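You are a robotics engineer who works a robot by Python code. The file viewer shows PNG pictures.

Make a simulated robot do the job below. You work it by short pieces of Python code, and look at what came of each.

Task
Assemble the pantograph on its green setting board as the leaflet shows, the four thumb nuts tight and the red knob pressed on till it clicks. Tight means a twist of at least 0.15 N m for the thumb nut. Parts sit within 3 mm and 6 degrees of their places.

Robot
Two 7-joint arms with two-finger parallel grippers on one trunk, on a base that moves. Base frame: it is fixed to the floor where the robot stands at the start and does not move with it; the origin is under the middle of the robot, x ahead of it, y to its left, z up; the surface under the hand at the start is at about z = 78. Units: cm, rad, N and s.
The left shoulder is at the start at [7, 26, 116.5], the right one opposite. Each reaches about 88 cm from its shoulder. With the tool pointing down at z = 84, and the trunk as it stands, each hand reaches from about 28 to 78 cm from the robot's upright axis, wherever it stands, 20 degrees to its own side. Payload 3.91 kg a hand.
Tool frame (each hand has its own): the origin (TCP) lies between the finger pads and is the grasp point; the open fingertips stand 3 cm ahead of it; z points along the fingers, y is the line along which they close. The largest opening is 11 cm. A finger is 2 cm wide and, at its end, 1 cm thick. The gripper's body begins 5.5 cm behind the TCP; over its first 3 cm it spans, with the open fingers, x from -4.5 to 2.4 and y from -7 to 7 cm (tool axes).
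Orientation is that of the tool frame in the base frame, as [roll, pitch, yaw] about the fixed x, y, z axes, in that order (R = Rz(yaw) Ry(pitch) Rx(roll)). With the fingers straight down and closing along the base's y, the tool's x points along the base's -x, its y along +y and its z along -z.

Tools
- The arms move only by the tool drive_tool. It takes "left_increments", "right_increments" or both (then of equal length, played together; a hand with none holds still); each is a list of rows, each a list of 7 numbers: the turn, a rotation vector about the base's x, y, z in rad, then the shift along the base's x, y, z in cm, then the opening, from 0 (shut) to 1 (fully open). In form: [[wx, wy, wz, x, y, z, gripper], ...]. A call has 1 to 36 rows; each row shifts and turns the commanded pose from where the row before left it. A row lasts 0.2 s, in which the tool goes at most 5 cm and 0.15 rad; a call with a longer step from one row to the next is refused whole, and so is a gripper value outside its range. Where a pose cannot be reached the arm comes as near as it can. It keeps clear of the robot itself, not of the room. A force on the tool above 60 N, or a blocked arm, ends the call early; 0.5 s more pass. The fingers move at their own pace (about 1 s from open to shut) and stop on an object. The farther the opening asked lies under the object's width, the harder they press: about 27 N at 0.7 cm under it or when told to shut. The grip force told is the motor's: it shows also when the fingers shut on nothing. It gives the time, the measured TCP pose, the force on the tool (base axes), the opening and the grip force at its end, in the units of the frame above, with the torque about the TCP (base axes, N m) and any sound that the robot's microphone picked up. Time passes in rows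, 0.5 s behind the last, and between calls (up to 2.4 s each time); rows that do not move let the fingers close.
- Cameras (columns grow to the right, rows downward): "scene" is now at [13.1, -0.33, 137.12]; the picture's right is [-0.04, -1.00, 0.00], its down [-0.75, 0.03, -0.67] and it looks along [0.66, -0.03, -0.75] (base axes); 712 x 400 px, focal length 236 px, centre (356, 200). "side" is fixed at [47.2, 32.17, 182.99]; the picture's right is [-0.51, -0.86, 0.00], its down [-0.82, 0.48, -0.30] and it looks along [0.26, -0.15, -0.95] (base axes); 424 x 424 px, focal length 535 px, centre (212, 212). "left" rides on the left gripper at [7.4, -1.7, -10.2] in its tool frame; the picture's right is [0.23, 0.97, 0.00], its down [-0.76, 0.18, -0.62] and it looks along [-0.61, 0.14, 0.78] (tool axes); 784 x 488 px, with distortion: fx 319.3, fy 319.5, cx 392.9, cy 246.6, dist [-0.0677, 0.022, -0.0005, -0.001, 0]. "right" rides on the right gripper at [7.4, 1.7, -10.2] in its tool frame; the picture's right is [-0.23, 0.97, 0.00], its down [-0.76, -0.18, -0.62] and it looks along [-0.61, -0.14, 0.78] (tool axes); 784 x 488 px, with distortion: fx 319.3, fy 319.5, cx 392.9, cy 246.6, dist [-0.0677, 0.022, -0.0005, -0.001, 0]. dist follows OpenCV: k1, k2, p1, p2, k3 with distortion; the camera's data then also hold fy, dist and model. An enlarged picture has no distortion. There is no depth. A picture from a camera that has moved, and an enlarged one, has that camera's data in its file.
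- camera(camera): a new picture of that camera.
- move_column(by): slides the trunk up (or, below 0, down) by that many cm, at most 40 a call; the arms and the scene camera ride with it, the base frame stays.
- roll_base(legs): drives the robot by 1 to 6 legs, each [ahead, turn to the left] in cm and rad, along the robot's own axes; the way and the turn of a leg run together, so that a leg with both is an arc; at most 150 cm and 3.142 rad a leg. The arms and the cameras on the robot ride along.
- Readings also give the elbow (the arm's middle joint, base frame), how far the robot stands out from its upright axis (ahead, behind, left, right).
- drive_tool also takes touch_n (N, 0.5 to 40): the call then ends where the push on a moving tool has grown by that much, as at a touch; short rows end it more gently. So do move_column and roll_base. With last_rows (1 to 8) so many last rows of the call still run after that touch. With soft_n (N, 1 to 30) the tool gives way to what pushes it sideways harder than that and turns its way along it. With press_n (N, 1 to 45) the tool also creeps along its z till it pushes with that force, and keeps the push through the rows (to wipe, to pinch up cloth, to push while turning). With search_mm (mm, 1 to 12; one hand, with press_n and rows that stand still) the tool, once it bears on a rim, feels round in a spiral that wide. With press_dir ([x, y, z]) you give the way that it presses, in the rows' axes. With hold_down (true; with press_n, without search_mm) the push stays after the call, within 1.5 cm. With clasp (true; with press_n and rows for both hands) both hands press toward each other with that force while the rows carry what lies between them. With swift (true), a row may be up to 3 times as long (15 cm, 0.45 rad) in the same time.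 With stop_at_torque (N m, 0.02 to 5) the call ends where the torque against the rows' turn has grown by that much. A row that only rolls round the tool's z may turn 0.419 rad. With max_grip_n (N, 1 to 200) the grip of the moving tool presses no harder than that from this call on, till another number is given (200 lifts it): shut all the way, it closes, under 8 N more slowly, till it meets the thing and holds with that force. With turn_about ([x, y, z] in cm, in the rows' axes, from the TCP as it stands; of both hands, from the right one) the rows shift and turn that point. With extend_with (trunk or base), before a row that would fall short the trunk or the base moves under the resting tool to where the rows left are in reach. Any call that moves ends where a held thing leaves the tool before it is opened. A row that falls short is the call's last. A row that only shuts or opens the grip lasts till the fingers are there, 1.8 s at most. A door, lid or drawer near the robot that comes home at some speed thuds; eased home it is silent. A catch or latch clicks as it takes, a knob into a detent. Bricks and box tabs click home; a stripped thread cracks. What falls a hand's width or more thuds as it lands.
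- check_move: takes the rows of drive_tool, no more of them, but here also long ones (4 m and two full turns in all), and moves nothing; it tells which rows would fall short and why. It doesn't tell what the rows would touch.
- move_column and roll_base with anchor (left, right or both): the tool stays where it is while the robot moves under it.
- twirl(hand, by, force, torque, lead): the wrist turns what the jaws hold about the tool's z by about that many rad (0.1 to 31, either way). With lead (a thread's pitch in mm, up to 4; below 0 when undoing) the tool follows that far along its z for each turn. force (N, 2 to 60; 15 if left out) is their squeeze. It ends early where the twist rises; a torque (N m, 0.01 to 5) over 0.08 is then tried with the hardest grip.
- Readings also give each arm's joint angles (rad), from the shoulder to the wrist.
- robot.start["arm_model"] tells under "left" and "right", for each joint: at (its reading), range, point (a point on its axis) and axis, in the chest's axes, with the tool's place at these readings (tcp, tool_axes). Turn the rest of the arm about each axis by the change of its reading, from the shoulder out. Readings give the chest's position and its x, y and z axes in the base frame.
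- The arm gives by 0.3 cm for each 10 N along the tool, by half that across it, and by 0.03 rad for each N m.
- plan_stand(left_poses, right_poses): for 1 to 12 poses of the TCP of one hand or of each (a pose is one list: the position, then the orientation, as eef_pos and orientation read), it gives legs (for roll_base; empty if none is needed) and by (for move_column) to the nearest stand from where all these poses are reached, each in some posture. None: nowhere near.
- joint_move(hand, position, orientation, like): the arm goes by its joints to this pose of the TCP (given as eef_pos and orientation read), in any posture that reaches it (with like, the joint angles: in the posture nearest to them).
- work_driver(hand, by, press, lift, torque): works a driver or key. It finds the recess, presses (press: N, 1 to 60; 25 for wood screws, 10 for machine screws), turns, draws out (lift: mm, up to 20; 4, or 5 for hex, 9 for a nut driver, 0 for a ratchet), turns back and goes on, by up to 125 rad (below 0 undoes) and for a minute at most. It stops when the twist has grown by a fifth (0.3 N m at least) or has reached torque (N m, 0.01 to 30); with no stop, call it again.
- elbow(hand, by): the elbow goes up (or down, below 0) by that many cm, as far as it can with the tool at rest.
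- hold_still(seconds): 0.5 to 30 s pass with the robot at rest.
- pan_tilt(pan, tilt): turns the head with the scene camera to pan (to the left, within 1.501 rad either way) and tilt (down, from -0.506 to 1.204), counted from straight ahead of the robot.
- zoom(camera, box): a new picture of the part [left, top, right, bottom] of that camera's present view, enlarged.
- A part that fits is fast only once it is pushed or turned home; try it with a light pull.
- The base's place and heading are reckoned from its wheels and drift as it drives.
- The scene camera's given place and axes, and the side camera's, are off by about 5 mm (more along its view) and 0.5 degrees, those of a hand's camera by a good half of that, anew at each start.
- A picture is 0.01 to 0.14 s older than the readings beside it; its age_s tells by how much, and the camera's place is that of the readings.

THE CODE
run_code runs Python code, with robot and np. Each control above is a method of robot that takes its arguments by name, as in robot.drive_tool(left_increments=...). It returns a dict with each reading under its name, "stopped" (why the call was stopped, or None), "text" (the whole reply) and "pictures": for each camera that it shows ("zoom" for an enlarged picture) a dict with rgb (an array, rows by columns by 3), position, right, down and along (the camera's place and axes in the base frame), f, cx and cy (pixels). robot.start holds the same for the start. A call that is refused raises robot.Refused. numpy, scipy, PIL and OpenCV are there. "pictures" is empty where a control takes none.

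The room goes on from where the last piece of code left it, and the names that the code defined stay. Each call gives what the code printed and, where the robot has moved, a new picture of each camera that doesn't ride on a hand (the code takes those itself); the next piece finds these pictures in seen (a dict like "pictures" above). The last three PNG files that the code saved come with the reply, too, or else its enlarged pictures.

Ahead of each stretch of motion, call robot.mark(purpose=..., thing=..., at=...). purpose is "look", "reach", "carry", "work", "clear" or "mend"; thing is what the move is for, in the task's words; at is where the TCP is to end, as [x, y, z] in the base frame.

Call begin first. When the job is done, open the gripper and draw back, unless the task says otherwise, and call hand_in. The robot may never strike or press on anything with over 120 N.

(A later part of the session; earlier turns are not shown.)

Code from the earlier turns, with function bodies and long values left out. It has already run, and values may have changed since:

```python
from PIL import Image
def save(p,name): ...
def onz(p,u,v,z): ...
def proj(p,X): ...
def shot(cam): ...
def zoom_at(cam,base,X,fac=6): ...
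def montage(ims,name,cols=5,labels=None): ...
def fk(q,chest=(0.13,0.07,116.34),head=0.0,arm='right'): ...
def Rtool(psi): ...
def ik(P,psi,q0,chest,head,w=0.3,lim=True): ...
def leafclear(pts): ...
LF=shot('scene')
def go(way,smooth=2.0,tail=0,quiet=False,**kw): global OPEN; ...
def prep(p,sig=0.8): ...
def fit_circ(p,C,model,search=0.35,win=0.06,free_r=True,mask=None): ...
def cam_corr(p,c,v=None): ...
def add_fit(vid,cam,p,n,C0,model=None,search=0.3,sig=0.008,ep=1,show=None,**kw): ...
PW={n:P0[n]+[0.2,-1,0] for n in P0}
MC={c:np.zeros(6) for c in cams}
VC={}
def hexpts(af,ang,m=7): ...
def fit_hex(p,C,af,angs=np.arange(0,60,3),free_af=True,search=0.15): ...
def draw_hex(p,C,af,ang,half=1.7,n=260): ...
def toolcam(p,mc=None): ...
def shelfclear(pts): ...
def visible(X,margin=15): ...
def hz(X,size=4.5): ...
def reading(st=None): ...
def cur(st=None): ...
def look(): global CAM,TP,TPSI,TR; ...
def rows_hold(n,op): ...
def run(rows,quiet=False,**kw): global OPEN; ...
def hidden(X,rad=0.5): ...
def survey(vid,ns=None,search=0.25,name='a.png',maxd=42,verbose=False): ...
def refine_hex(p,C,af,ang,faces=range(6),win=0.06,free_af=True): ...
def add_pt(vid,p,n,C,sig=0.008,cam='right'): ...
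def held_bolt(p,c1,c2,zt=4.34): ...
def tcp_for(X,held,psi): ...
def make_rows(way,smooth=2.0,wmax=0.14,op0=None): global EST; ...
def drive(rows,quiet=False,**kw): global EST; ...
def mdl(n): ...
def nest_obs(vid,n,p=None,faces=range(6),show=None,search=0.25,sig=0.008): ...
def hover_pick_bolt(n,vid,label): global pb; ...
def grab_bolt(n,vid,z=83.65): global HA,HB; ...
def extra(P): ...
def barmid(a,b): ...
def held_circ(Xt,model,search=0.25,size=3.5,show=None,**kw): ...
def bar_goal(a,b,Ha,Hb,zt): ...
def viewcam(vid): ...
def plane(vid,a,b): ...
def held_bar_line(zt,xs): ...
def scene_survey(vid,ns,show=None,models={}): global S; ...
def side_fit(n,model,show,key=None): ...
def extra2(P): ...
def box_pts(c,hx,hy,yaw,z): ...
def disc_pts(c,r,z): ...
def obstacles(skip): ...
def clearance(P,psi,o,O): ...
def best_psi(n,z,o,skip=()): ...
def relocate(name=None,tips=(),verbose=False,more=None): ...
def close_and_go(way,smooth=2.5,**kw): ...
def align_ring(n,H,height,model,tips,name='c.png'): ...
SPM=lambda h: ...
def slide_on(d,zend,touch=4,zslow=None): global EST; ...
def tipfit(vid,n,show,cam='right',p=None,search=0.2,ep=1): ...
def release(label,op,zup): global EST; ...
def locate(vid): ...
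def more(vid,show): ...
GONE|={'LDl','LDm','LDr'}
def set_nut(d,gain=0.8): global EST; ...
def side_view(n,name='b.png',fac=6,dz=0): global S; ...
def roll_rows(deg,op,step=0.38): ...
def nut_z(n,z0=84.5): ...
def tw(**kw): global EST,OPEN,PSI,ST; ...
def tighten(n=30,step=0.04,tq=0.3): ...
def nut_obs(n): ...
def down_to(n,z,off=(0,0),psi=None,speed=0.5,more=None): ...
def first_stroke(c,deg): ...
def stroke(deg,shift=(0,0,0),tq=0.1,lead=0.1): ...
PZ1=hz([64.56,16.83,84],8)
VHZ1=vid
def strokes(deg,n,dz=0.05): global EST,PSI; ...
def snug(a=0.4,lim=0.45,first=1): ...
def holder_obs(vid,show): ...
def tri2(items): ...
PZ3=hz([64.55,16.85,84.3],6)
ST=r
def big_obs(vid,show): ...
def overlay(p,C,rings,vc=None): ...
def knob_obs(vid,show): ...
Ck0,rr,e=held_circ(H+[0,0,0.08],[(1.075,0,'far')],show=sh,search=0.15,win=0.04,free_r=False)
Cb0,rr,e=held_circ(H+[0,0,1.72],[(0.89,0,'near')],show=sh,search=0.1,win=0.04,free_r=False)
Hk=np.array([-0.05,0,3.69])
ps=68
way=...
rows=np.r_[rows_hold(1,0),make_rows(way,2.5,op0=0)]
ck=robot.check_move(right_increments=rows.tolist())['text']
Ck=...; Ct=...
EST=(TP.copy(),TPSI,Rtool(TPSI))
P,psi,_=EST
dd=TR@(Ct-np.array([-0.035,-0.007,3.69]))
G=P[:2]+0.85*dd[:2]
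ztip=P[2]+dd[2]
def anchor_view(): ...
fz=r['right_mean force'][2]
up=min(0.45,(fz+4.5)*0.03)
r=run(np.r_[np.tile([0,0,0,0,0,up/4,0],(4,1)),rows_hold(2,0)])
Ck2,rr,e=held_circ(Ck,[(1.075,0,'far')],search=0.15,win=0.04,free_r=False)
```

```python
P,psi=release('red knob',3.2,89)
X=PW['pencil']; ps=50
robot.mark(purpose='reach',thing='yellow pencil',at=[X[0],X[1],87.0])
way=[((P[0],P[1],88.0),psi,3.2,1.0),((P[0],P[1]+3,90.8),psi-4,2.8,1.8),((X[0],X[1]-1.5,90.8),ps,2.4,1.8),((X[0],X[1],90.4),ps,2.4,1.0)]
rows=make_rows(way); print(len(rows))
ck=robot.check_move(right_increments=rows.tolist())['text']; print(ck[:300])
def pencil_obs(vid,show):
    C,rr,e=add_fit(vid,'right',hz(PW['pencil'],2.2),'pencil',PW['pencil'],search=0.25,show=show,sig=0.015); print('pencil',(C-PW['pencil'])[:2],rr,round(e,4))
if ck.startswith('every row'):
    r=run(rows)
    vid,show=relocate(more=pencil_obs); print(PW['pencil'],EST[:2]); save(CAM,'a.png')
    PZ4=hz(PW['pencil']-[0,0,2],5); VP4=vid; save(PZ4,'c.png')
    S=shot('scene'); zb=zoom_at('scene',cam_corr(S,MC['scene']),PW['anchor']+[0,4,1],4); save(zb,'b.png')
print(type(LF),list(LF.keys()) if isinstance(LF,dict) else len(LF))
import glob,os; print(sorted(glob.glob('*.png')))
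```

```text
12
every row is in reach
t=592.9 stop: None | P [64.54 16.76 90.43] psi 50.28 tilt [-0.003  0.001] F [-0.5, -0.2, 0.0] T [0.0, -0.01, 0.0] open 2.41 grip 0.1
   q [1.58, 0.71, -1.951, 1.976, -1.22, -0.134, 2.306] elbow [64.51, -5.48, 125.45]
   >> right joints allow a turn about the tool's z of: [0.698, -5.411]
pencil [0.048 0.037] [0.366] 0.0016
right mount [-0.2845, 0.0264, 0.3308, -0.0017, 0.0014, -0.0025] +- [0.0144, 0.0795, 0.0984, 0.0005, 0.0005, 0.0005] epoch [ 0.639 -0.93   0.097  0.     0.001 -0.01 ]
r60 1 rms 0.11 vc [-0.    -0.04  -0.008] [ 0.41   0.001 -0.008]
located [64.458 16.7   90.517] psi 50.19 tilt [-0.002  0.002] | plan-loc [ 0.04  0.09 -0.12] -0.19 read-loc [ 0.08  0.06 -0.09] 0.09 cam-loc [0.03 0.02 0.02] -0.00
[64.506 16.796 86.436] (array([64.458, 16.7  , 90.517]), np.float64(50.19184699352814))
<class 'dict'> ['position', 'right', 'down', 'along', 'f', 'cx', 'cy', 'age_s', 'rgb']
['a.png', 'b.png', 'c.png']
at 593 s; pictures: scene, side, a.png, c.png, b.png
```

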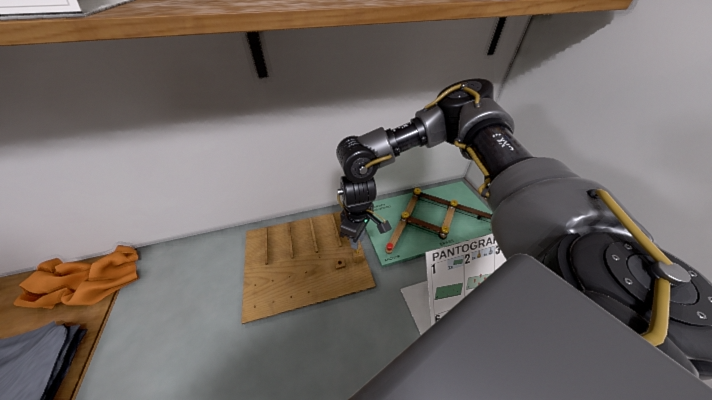

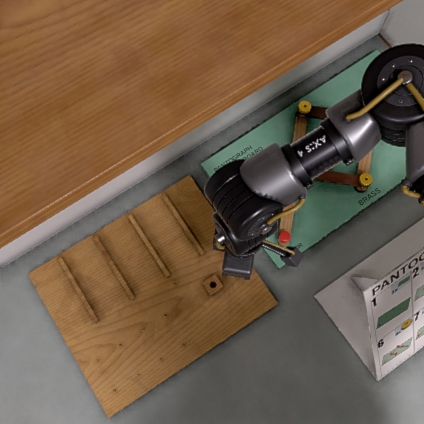

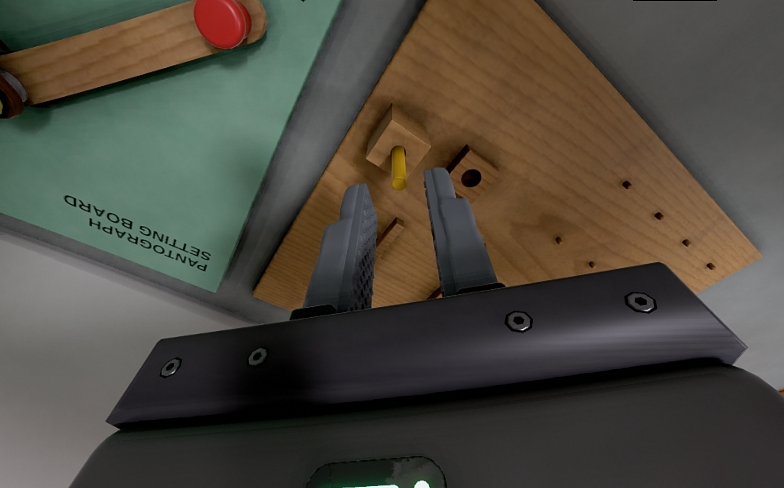

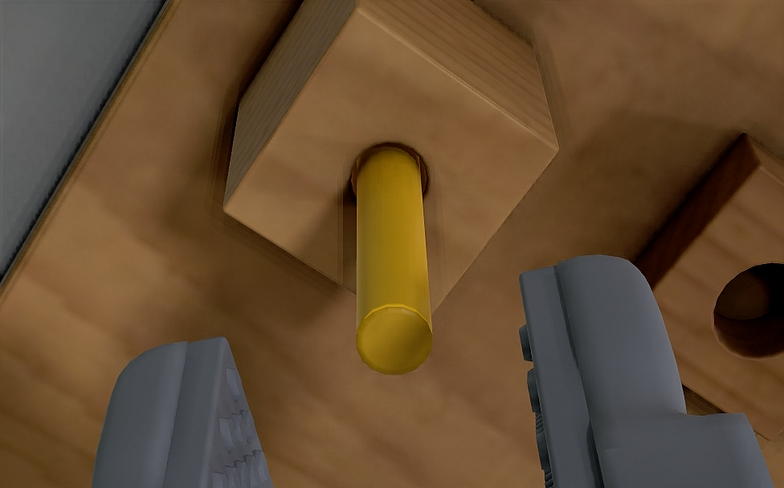

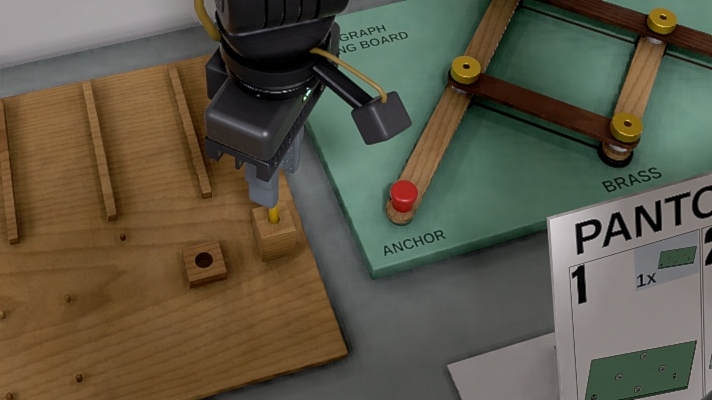

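```python
save(LF,'a.png')
q=cam_corr(PZ4,MC['right'],VC[VP4]); C,rr,e=fit_circ(q,np.r_[PW['pencil'][:2],82.13],[(0.47,0,'near')],search=0.15); print('block hole',C,rr,e,'top-hole',PW['pencil']-C)
q=cam_corr(PZ1,MC['right'],VC[VHZ1]); C,rr,e=fit_circ(q,np.r_[PW['pencil'][:2],82.13],[(0.47,0,'near')],search=0.15); print('block hole',C,rr,e,'top-hole',PW['pencil']-C)
q=cam_corr(PZ3,MC['right'],VC['r56']); C,rr,e=fit_circ(q,np.r_[PW['pencil'][:2],82.13],[(0.47,0,'near')],search=0.15); print('block hole',C,rr,e,'top-hole',PW['pencil']-C)
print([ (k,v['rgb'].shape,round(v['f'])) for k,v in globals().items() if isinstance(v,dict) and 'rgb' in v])
```

```text
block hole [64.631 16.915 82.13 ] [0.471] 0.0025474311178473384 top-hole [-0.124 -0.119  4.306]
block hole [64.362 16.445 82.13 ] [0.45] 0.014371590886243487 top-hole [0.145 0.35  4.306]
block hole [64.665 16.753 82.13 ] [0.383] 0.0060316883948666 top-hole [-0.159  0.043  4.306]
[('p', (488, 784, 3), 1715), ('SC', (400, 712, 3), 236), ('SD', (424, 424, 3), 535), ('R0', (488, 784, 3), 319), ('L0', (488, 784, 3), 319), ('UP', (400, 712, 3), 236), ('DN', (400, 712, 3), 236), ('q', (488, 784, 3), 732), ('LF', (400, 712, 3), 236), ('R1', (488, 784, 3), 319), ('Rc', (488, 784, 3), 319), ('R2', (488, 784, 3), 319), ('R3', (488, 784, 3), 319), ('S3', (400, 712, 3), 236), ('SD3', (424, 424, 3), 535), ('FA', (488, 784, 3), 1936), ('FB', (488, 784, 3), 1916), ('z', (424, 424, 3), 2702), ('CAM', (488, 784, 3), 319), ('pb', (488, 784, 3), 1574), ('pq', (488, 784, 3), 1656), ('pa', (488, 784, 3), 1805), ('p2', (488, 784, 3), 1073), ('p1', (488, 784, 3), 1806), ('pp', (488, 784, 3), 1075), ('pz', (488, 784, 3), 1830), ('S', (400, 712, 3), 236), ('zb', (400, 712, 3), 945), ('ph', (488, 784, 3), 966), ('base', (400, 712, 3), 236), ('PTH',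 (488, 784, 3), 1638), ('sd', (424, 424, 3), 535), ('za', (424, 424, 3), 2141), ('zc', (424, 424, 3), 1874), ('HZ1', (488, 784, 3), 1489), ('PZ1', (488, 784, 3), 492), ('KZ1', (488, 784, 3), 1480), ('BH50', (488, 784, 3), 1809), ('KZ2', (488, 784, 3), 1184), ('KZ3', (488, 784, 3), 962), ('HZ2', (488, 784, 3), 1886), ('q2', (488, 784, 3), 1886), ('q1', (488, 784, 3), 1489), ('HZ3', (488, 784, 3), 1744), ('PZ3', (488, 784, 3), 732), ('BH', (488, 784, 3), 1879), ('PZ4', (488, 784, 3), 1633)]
at 593 s; pictures: a.png
```

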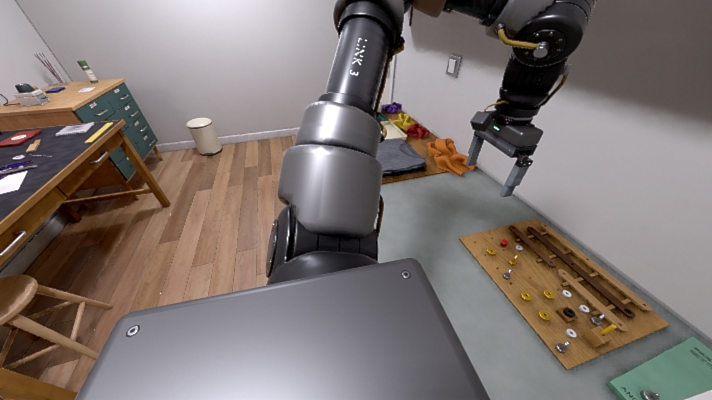

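```python
def yellow(c):
    c=c.astype(float); return (c[...,1]-c[...,2])/(c[...,0]+8)
def rod_plane(q,A0,A1,ts,w=0.75,dbg=None):
    """rays to the rod's centre line at stations ts between A0 and A1"""
    from scipy.ndimage import map_coordinates, gaussian_filter, gaussian_filter1d
    Y=gaussian_filter(yellow(q['rgb']),1.0); ax=(A1-A0)/np.linalg.norm(A1-A0); out=[]
    for t in ts:
        X=A0+t*(A1-A0); n=np.cross(ax,X-q['position']); n/=np.linalg.norm(n); s=np.arange(-w,w,0.005)
        uv=np.array([proj(q,X+k*n) for k in s]); h,wd=Y.shape
        if uv.min()<2 or uv[:,0].max()>wd-2 or uv[:,1].max()>h-2: continue
        y=map_coordinates(Y,[uv[:,1],uv[:,0]],order=1); g=gaussian_filter1d(y,3,order=1)
        best_=None
        for i in range(len(s)):
            for k in range(132,156):
                if i+k<len(s):
                    sc=g[i]-g[i+k]
                    if best_ is None or sc>best_[0]: best_=(sc,i,k)
        _,i,k=best_; m=(s[i]+s[i+k])/2; out.append((t,X+m*n,n,k*0.005))
    return out
def rod_fit(obs,A0,A1):
    M=[];b=[]
    for t,X,n,_ in obs:
        M.append(np.r_[(1-t)*n[:2],t*n[:2]]); b.append(n@(X-(A0+t*(A1-A0))))
    M=np.array(M);b=np.array(b); wt=np.ones(len(b))
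    for _ in range(5):
        x=np.linalg.lstsq(M*wt[:,None],b*wt,rcond=1e-3)[0]; e=M@x-b; wt=1/np.sqrt(1+(e/0.015)**2)
    return A0+np.r_[x[:2],0],A1+np.r_[x[2:],0],e
A0=PW['pencil'].copy(); A1=np.array([64.6,16.88,82.13]); ob=[]
for p,v in [(PZ1,VHZ1),(PZ3,'r56'),(PZ4,VP4)]:
    o=rod_plane(cam_corr(p,MC['right'],VC[v]),A0,A1,np.linspace(0.15,0.85,8)); print(len(o),[round(x[3],2) for x in o]); ob+=o
B0,B1,e=rod_fit(ob,A0,A1); print(B0,B1,B0-B1,e.round(3))
```

```text
8 [0.7, 0.69, 0.71, 0.71, 0.7, 0.7, 0.71, 0.72]
8 [0.74, 0.7, 0.7, 0.7, 0.7, 0.71, 0.71, 0.72]
8 [0.71, 0.71, 0.7, 0.71, 0.72, 0.72, 0.74, 0.74]
[64.553 16.765 86.436] [64.584 16.779 82.13 ] [-0.031 -0.014  4.306] [ 0.009  0.     0.012  0.008  0.014  0.011  0.007  0.004 -0.016  0.003  0.001  0.002 -0.004  0.002 -0.002 -0.004  0.058  0.067  0.071  0.075  0.081
  0.075  0.067  0.053]
at 593 s; pictures: none, as the robot has not moved
```

```python
H=down_to('pencil',87.0,more=pencil_obs); save(hz(PW['pencil']-[0,0,1.5],5),'c.png'); print(PW['pencil'])
```

```text
t=595.2 stop: None | P [64.53 16.96 86.85] psi 50.28 tilt [-0.003  0.002] F [0.6, -0.3, -0.7] T [0.01, -0.03, 0.0] open 2.41 grip 0.1
   q [1.499, 0.693, -1.963, 1.909, -1.171, -0.19, 2.255] elbow [64.57, -4.49, 122.9]
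   >> right joints allow a turn about the tool's z of: [0.698, -5.411]
pencil [ 0.059 -0.061] [0.372] 0.0034
right mount [-0.2831, 0.024, 0.3312, -0.0017, 0.0014, -0.0025] +- [0.0143, 0.0795, 0.0984, 0.0005, 0.0005, 0.0005] epoch [ 0.641 -0.934  0.097  0.     0.001 -0.01 ]
r61 1 rms 0.18 vc [ 0.064 -0.007 -0.002] [0.055 0.508 0.035]
located [64.5   16.833 86.908] psi 50.31 tilt [-0.001 -0.   ] | plan-loc [ 0.01 -0.04  0.09] -0.12 read-loc [ 0.03  0.13 -0.06] -0.03 cam-loc [ 0.05 -0.05  0.  ] -0.02
in tool [ 0.024 -0.038  0.48 ]
[64.514 16.79  86.428]
at 595 s; pictures: scene, side, c.png
```

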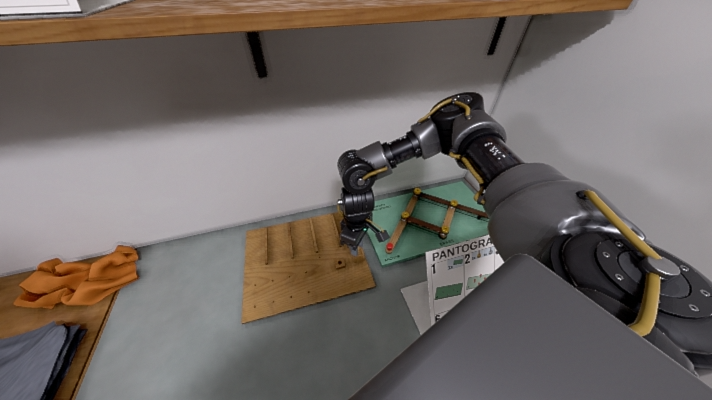

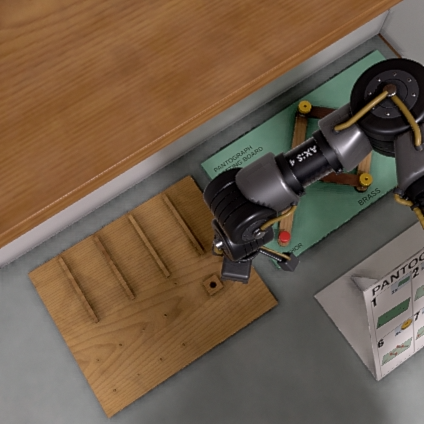

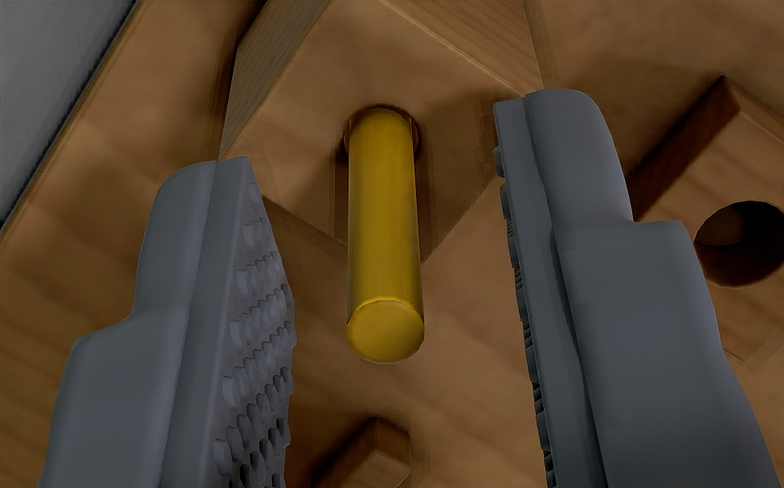

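```python
P,psi,_=EST; GONE.add('pencil'); ps=22; Hp=np.array([H[0],0,H[2]+7.5])
PW['bore']=np.array([67.635,-33.654,83.85])
G=tcp_for(PW['bore']+[0,0,1.5],Hp,ps); print(G)
robot.mark(purpose='carry',thing='yellow pencil',at=[G[0],G[1],88.0])
way=[((P[0],P[1],91.2),psi,0,0.8),((P[0],P[1]-1.5,93.6),psi,0,1.8),((P[0]+1,P[1]-9,93.9),psi-3,0,3.0),((G[0],G[1]+5,93.7),ps,0,3.6),(G,ps,0,1.5)]
rows=np.r_[rows_hold(1,0),make_rows(way,2.0,op0=0)]; print(len(rows)); print(np.cumsum(rows[:10,3:6],0).round(2))
ck=robot.check_move(right_increments=rows.tolist())['text']; print(ck[:300])
```

```text
[ 67.657 -33.645  93.33 ]
26
[[ 0.    0.    0.  ]
 [ 0.    0.    0.2 ]
 [ 0.    0.    0.8 ]
 [ 0.    0.    1.6 ]
 [ 0.    0.    2.4 ]
 [ 0.    0.    3.19]
 [ 0.   -0.1   4.07]
 [ 0.   -0.63  5.27]
 [ 0.11 -2.11  6.37]
 [ 0.41 -4.61  6.82]]
every row is in reach
at 595 s; pictures: scene, side
```

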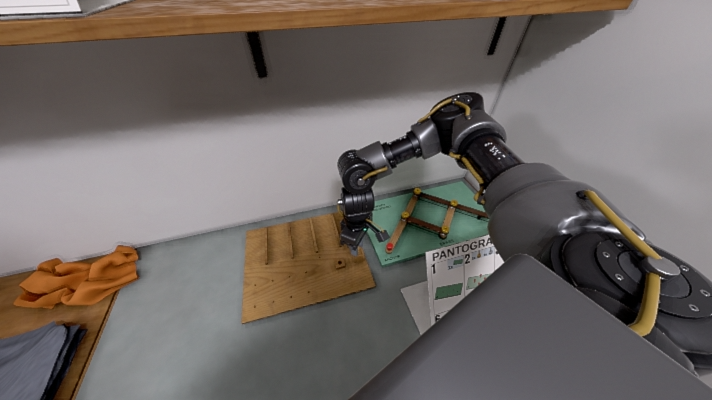

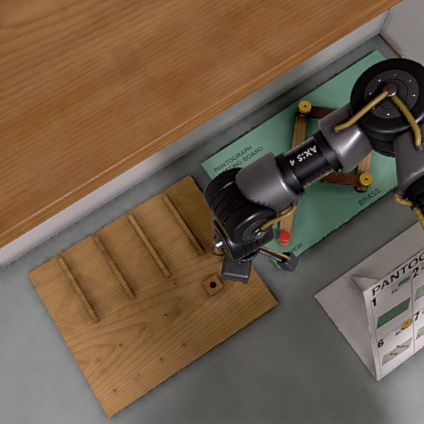

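```python
r=run(rows,max_grip_n=200); look(); print(TP,TPSI); save(CAM,'a.png')
save(hz(TP+[0,0,-6.5],5),'c.png')
S=shot('scene'); ZS=zoom_at('scene',cam_corr(S,MC['scene']),PW['bore']+[0,0,2.5],6); Image.fromarray(ZS['rgb']).crop((206,100,506,300)).resize((1200,800),Image.LANCZOS).save('b.png')
```

```text
t=601.2 stop: None | P [ 67.62 -33.72  93.33] psi 21.69 tilt [ 0.004 -0.001] F [-0.8, -0.3, 0.6] T [0.01, -0.01, 0.04] open 0.62 grip 26.8
   q [1.585, 1.553, -1.871, 1.169, -1.302, 0.112, 1.197] elbow [45.22, -29.14, 125.83]
   >> right joints allow a turn about the tool's z of: [1.745, -4.189]
[ 67.704 -33.682  93.478] 21.64998544320781
at 601 s; pictures: scene, side, a.png, c.png, b.png
```

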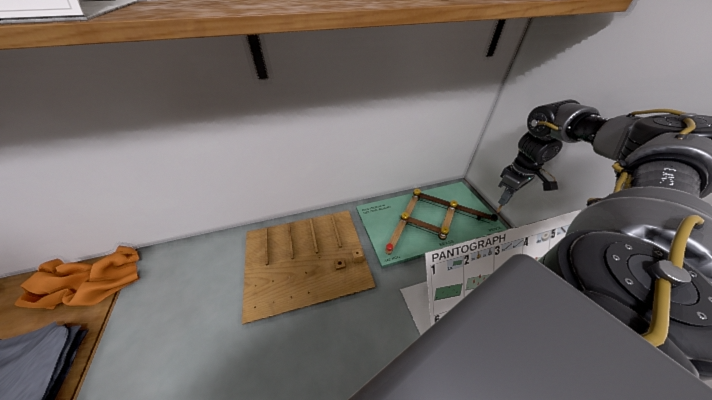

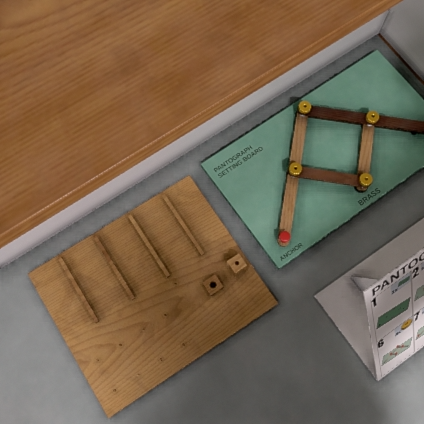

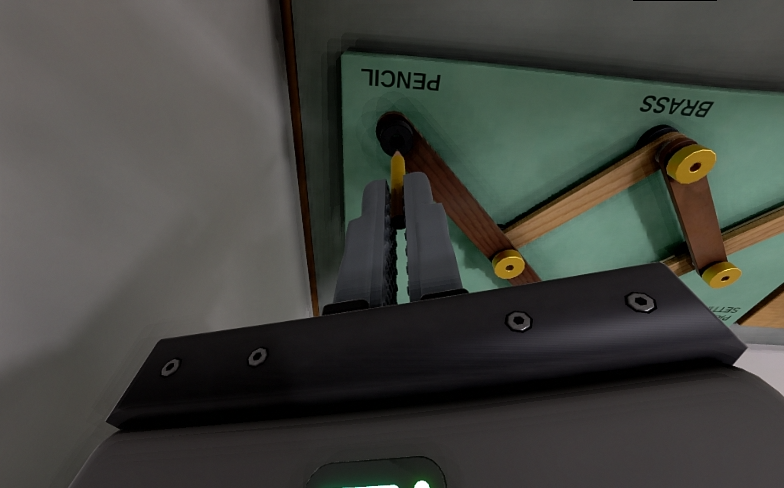

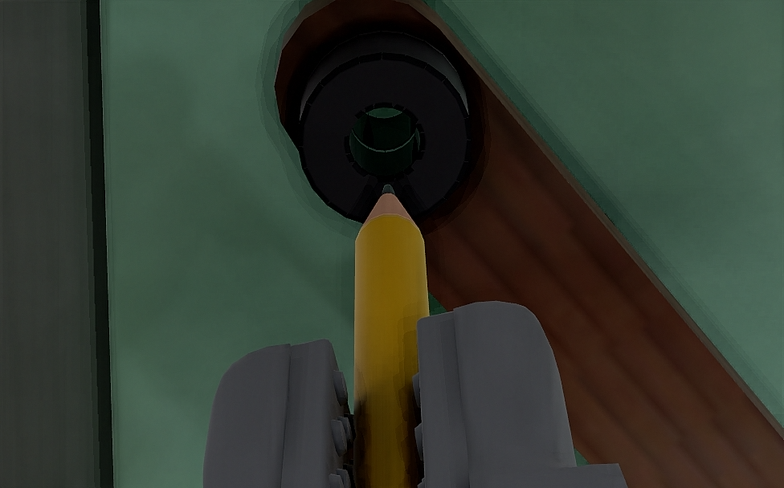

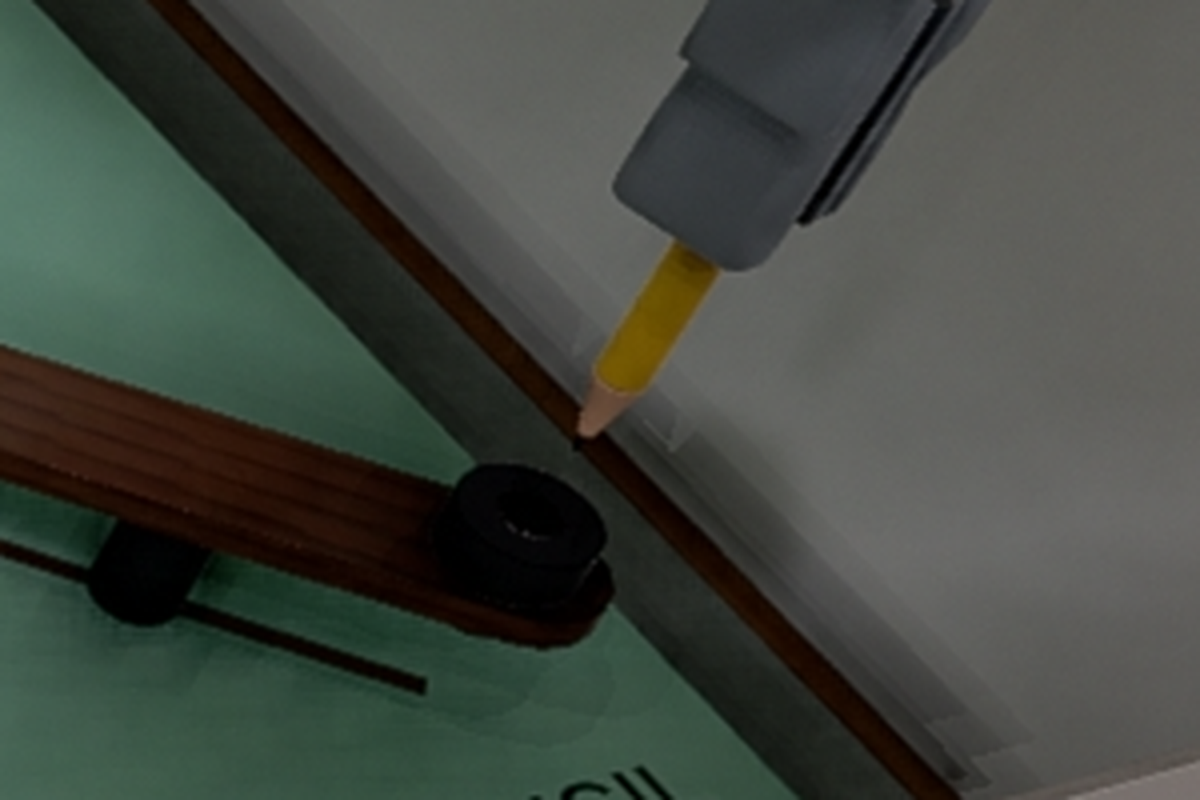

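```python
ph=cam_corr(hz(TP+[0,0,-6.5],5),MC['right']); ps_=cam_corr(ZS,MC['scene'])
Cb_,rr,e=fit_circ(ph,PW['bore']-[0,0,0.06],[(1.05,0,'far')],search=0.25,free_r=False); print('holder',Cb_,e)
Cb_=Cb_+[0,0,0.06]
qs=prep(ps_,1.0) if False else ps_
Cs,rr,e=fit_circ(ps_,PW['bore']-[0,0,0.06],[(1.05,0,'far')],search=0.4,free_r=False); print('scene',Cs,e); Cs=Cs+[0,0,0.06]
ps2=dict(ps_); ps2['position']=ps_['position']+(Cb_-Cs)
print(proj(ph,Cb_),(np.array(proj(ps2,Cb_))-[206,100])*4)
tip=tri2([(ph,388,184),(ps2,206+577/4-0.375,100+450/4-0.375)]); print('tip',tip,'tip-bore',tip-Cb_,'tip in tool',TR.T@(tip-TP))
sho=tri2([(ph,390,240),(ps2,206+617/4-0.375,100+378/4-0.375)]); print('shoulder',sho,sho-Cb_,TR.T@(sho-TP))
print('tool z',TR[:,2])
A0=TP+TR@np.array([0,0,3.5]); A1=TP+TR@np.array([0,0,6.2])
ob=rod_plane(ph,A0,A1,np.linspace(0.3,0.9,6))+rod_plane(ps2,A0,A1,np.linspace(0.2,0.9,6))
B0,B1,e=rod_fit(ob,A0,A1); print(TR.T@(B0-TP),TR.T@(B1-TP),e.round(3),[round(o[3],2) for o in ob])
```

```text
holder [ 67.752 -33.76   83.79 ] 0.010909940708200498
scene [ 67.604 -33.689  83.79 ] 0.007044975110534139
[381.14  141.973] [530.581 515.018]
tip [ 67.659 -33.704  85.419] tip-bore [-0.093  0.056  1.569] tip in tool [0.077 0.012 8.059]
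shoulder [ 67.702 -33.688  86.9  ] [-0.05   0.072  3.05 ] [0.026 0.008 6.577]
tool z [ 0.004 -0.001 -1.   ]
[-0.063 -0.277  3.501] [0.022 0.086 6.2  ] [-0.005  0.002  0.163  0.08   0.004 -0.032 -0.005  0.003  0.002  0.002  0.001 -0.004] [0.78, 0.69, 0.78, 0.77, 0.7, 0.68, 0.67, 0.66, 0.67, 0.67, 0.68, 0.69]
at 601 s; pictures: 891_zoom.png
```

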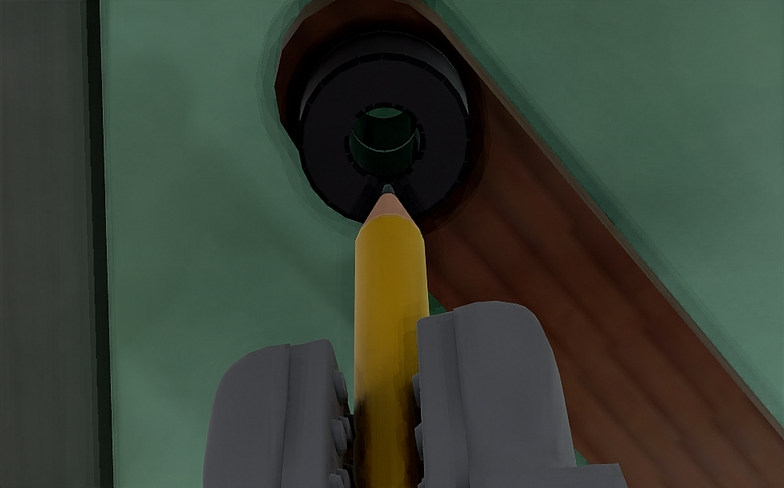

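```python
Cb2=onz(ph,385,139.5,83.85); ps2['position']=ps_['position']+(Cb2-Cs)
tip=tri2([(ph,388,184),(ps2,206+577/4-0.375,100+450/4-0.375)]); sho=tri2([(ph,390,240),(ps2,206+617/4-0.375,100+378/4-0.375)])
print(Cb2,tip-Cb2,sho-Cb2)
dd=Cb2-(0.4*tip+0.6*sho); Lp=TP[2]-tip[2]; print(dd,Lp)
EST=(TP.copy(),TPSI,Rtool(TPSI)); P,psi,_=EST; G=P[:2]+0.8*dd[:2]
r=go([((G[0],G[1],83.85+Lp),psi,None,0.45),((G[0],G[1],80.05+Lp+0.6),psi,None,0.3),((G[0],G[1],80.05+Lp-0.15),psi,None,0.12)],smooth=1.2,touch_n=3); look(); print(TP,TPSI,'tip z',TP[2]-Lp)
def pen_view():
    S=shot('scene'); z=zoom_at('scene',cam_corr(S,MC['scene']),PW['bore']+[0,0,-0.5],6); Image.fromarray(z['rgb']).crop((206,100,506,300)).resize((1200,800),Image.LANCZOS).save('b.png')
    save(hz(PW['bore']-[0,0,1],5),'c.png')
pen_view()
```

```text
[ 67.715 -33.718  83.85 ] [-0.051  0.014  1.527] [-0.008  0.031  3.011]
[ 0.026 -0.024 -2.417] 8.100506336191103
t=606.2 stop: stopped in row 22 (right hand): the force on the tool changed by as much as was asked; the commanded pose now lies on the row's line, as far along as the tool got | P [ 67.65 -33.66  87.99] psi 21.69 tilt [ 0.004 -0.001] F [-0.6, 0.7, 0.1] T [0.02, -0.02, 0.0] open 0.62 grip 27.3
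   q [1.422, 1.494, -1.951, 1.136, -1.079, 0.202, 1.262] elbow [46.6, -28.33, 124.47]
   >> right joints allow a turn about the tool's z of: [1.745, -4.189]
   >> stopped in row 22 (right hand): the force on the tool changed by as much as was asked; the commanded pose now lies on the row's line, as far along as the tool got
[ 67.656 -33.51   87.972] 21.68762426570335 tip z 79.87151018465094
at 606 s; pictures: scene, side, b.png, c.png
```

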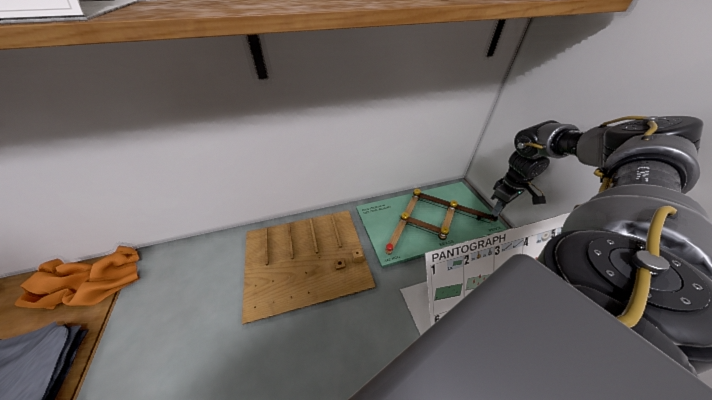

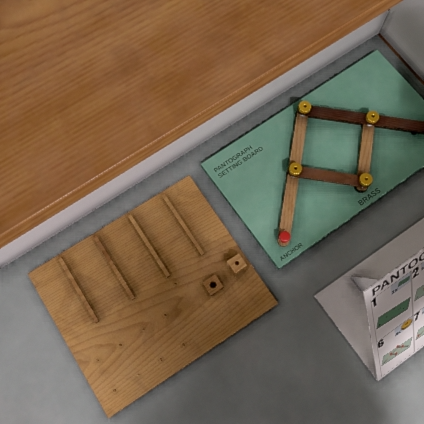

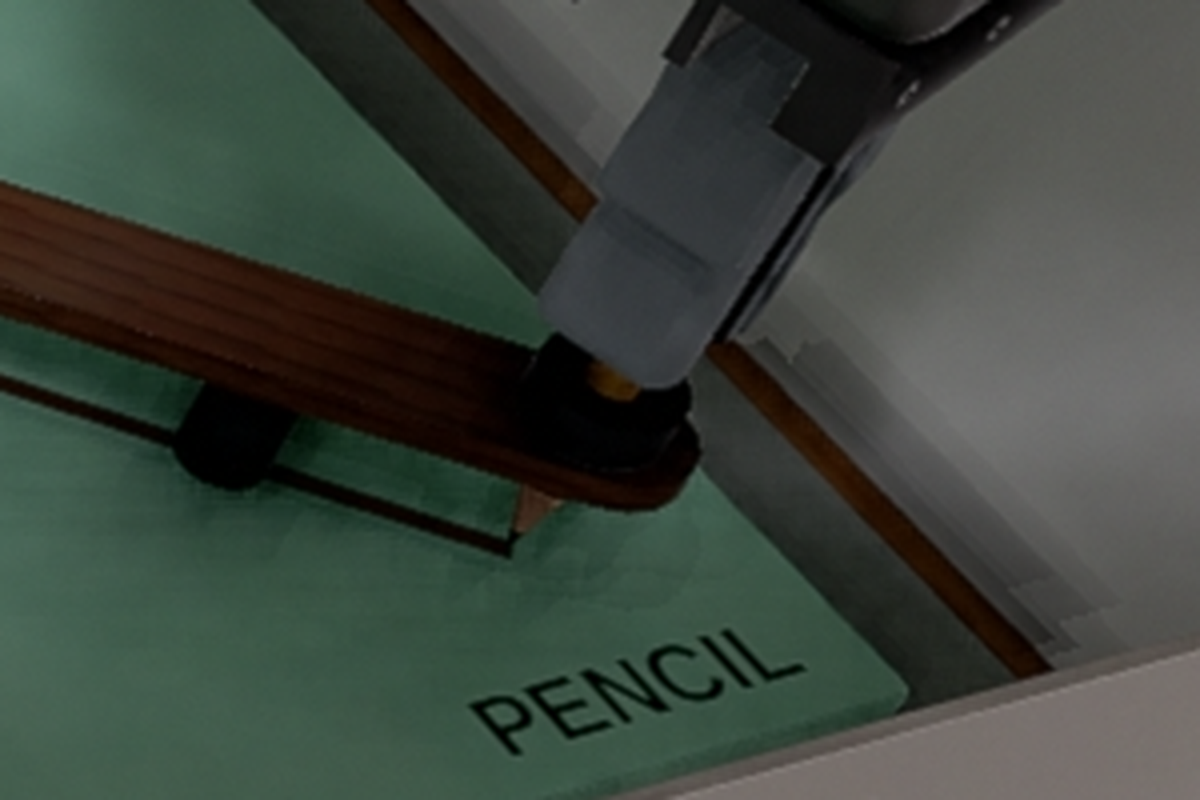

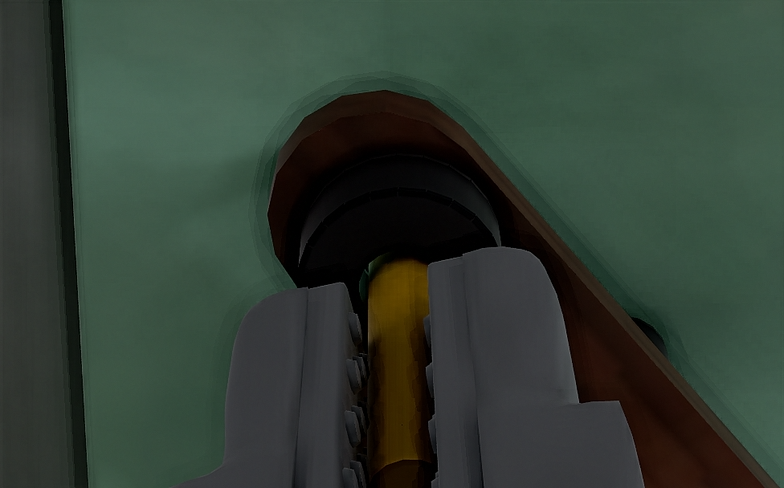

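```python
P,psi,_=(TP.copy(),TPSI,None); EST=(P,psi,Rtool(psi))
END=(69.5,-17,100.5)
way=[((P[0],P[1],92.0),psi,3.0,1.0),((P[0]+0.5,P[1]+3.5,94.8),psi,5,2.2),(END,psi+8,11,2.6)]
rows=np.r_[rows_hold(1,3.0),make_rows(way,2.0,op0=3.0)]; print(len(rows)); print(np.c_[np.cumsum(rows[:,3:6],0),rows[:,6]*11].round(2))
ck=robot.check_move(right_increments=rows.tolist())['text']; print(ck[:300])
q=np.array(ST['right_joint angles']); q,e=ik(np.array(END),psi+8,q,(12,26.3,126.3),0.3745); pts,_,_=fk(q,(12,26.3,126.3),0.3745); print(q.round(2),e,pts[3],leafclear(pts),shelfclear(pts))
if ck.startswith('every row') and shelfclear(pts)>11:
    robot.mark(purpose='clear',thing='yellow pencil',at=list(END))
    r=run(rows); look(); save(CAM,'a.png')
    S=shot('scene'); base=cam_corr(S,MC['scene'])
    save(zoom_at('scene',base,np.array([72,-13,82.]),3.8),'c.png')
    z=zoom_at('scene',base,PW['bore']+[0,0,0],6); Image.fromarray(z['rgb']).crop((206,100,506,300)).resize((1200,800),Image.LANCZOS).save('b.png')
```

```text
15
[[ 0.    0.    0.    3.  ]
 [ 0.    0.    0.25  3.  ]
 [ 0.    0.    0.96  3.  ]
 [ 0.    0.    1.93  3.  ]
 [ 0.    0.    2.89  3.  ]
 [ 0.04  0.29  3.92  3.16]
 [ 0.2   1.37  5.11  3.78]
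 [ 0.43  3.08  6.38  4.73]
 [ 0.66  5.1   7.51  5.73]
 [ 0.9   7.37  8.52  6.78]
 [ 1.14  9.65  9.52  7.84]
 [ 1.37 11.94 10.53  8.89]
 [ 1.61 14.22 11.53  9.95]
 [ 1.78 15.92 12.27 10.73]
 [ 1.84 16.51 12.53 11.  ]]
every row is in reach
[ 2.24  1.43 -2.33  1.7  -1.47  0.08  1.67] 0.01877976347535838 [ 48.46  -27.232 129.397] 22.169072399813857 12.239709885333186
t=610.1 stop: None | P [ 69.61 -17.07 100.57] psi 29.89 tilt [ 0.006 -0.004] F [-0.2, 0.0, 0.0] T [0.0, -0.03, 0.04] open 10.99 grip 0.1
   q [2.166, 1.431, -2.251, 1.695, -1.471, 0.058, 1.663] elbow [48.42, -27.18, 129.24]
   >> right joints allow a turn about the tool's z of: [1.222, -4.538]
at 610 s; pictures: scene, side, a.png, c.png, b.png
```

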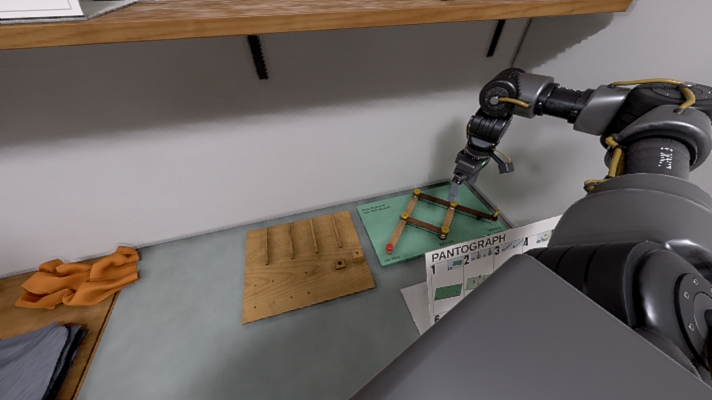

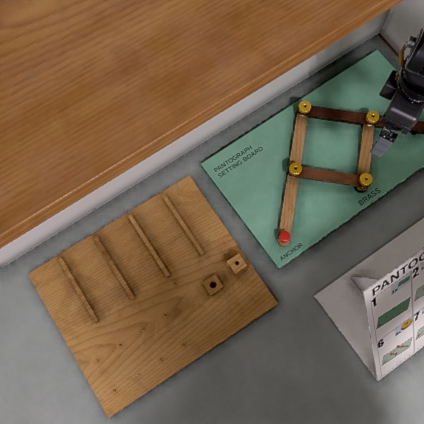

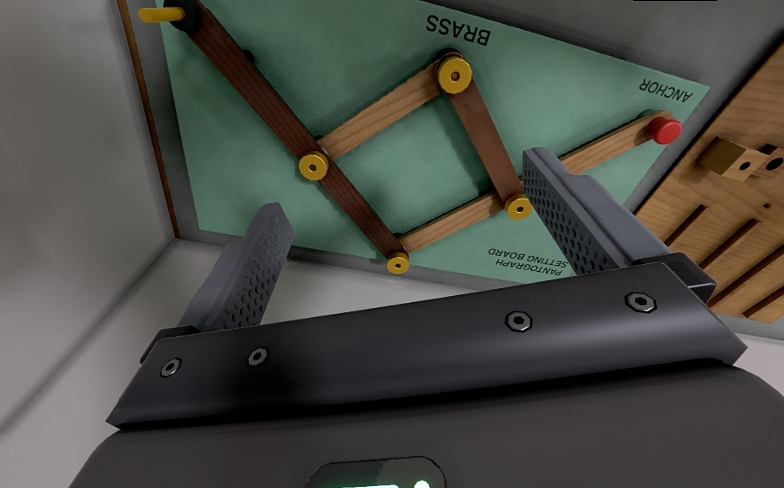

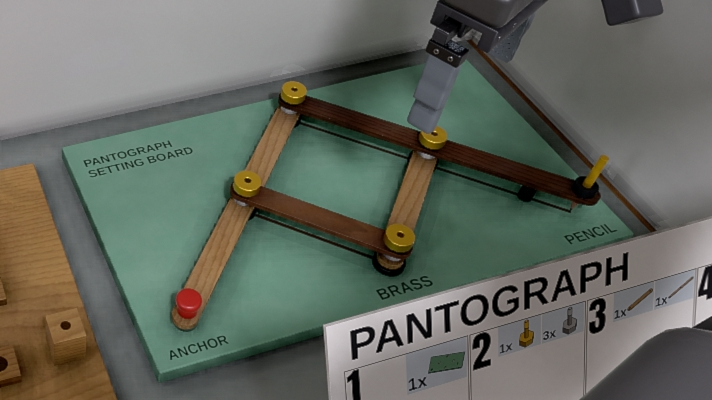

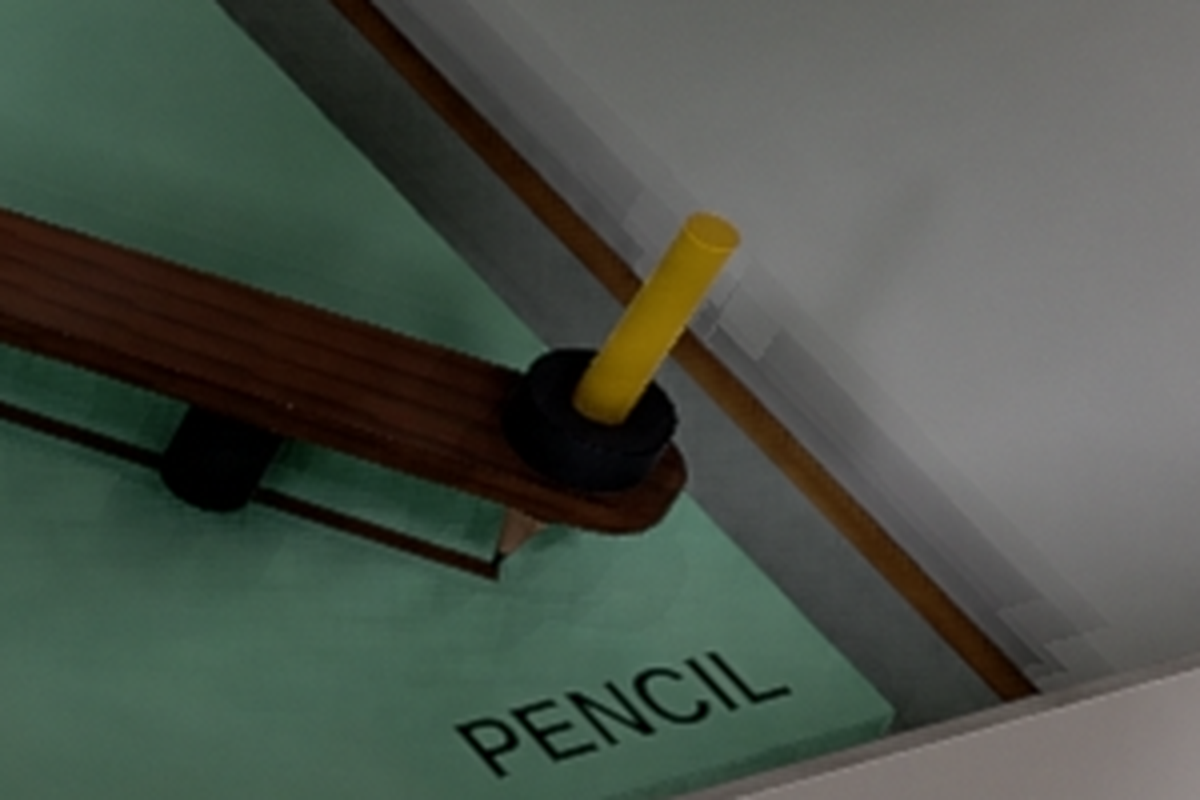

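```python
S=shot('scene'); base=cam_corr(S,MC['scene'])
zs=cam_corr(zoom_at('scene',base,PW['bore'],6),MC['scene']); zh=cam_corr(hz(PW['bore']+[0,0,1.5],4.5),MC['right'])
A0=np.r_[PW['bore'][:2],87.5]; A1=np.r_[PW['bore'][:2],84.2]
ob=rod_plane(zs,A0,A1,np.linspace(0.15,0.85,8))+rod_plane(zh,A0,A1,np.linspace(0.15,0.8,8))
B0,B1,e=rod_fit(ob,A0,A1); print('pencil',B0,B1,'lean deg',np.degrees(np.linalg.norm((B0-B1)[:2])/3.3),e.round(3))
for n in ('n1','n2','nb'): nut_z(n,84.23)
a=zoom_at('scene',base,PW['anchor'],6); k=hz(PW['anchor'],4)
A=np.array(Image.fromarray(a['rgb']).crop((306,150,406,250)).resize((488,488),Image.LANCZOS))
Image.fromarray(np.hstack([A,k['rgb'][:,150:634],zh['rgb'][:,100:684]])).save('a.png')
Image.fromarray(np.hstack([hz(PW['t_'+n]-[0,0,1],4)['rgb'][:,170:614] for n in ('n1','n2','n3','nb')])).save('c.png')
z=robot.zoom(camera='side',box=[300,200,424,400])['pictures']['zoom']; save(z,'b.png')
```

```text
pencil [ 67.604 -33.676  87.5  ] [ 67.641 -33.65   84.2  ] lean deg 0.7856901118307896 [ 0.003  0.004 -0.003 -0.028 -0.065  0.028 -0.004  0.004]
nut top z 84.236 lateral [-0.016 -0.027] 0.024
nut top z 84.281 lateral [-0.023 -0.037] 0.029
nut top z 84.295 lateral [-0.032 -0.032] 0.023
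at 610 s; pictures: a.png, c.png, b.png
```

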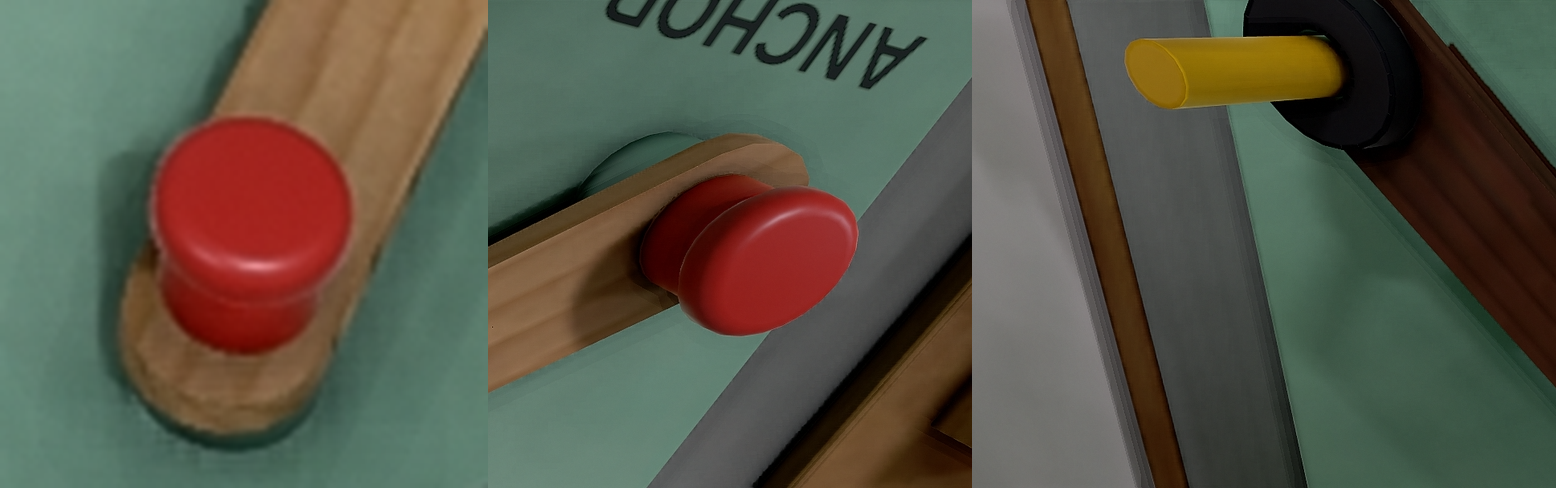

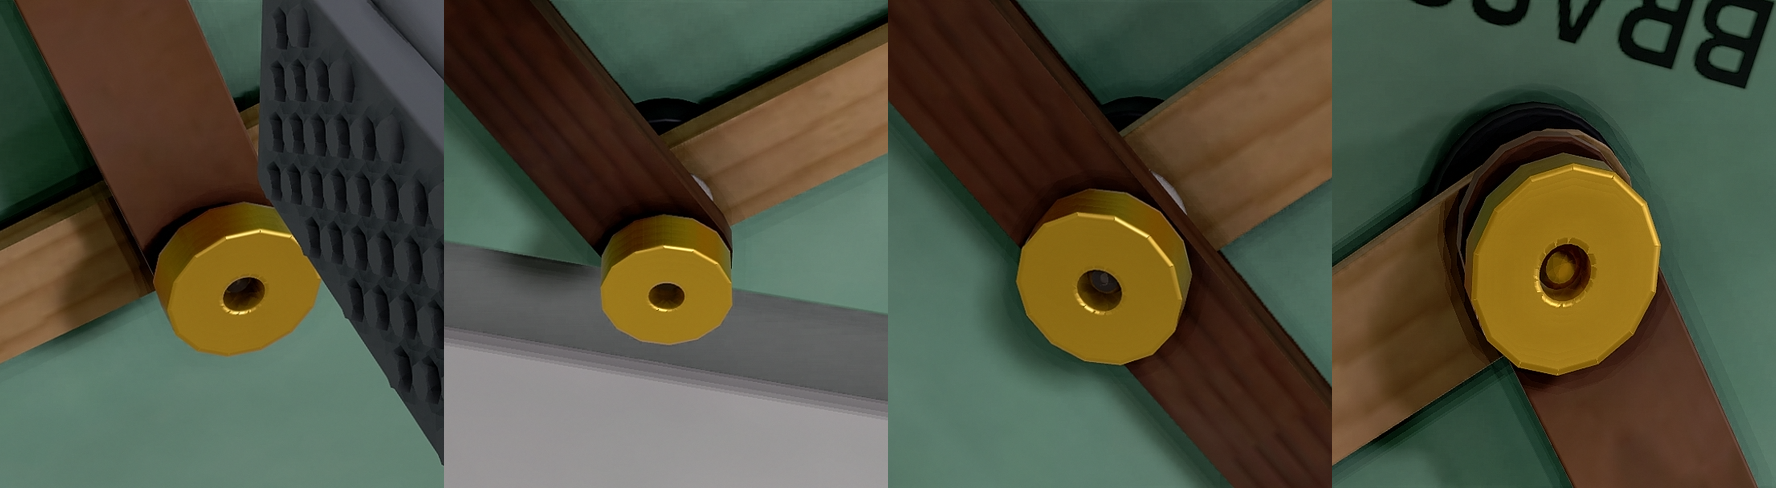

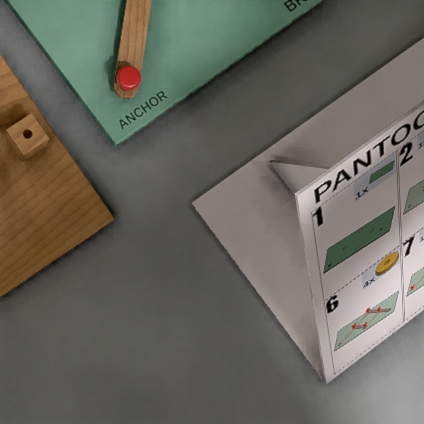

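Request:
hand_in()

```text
Handed in.
```

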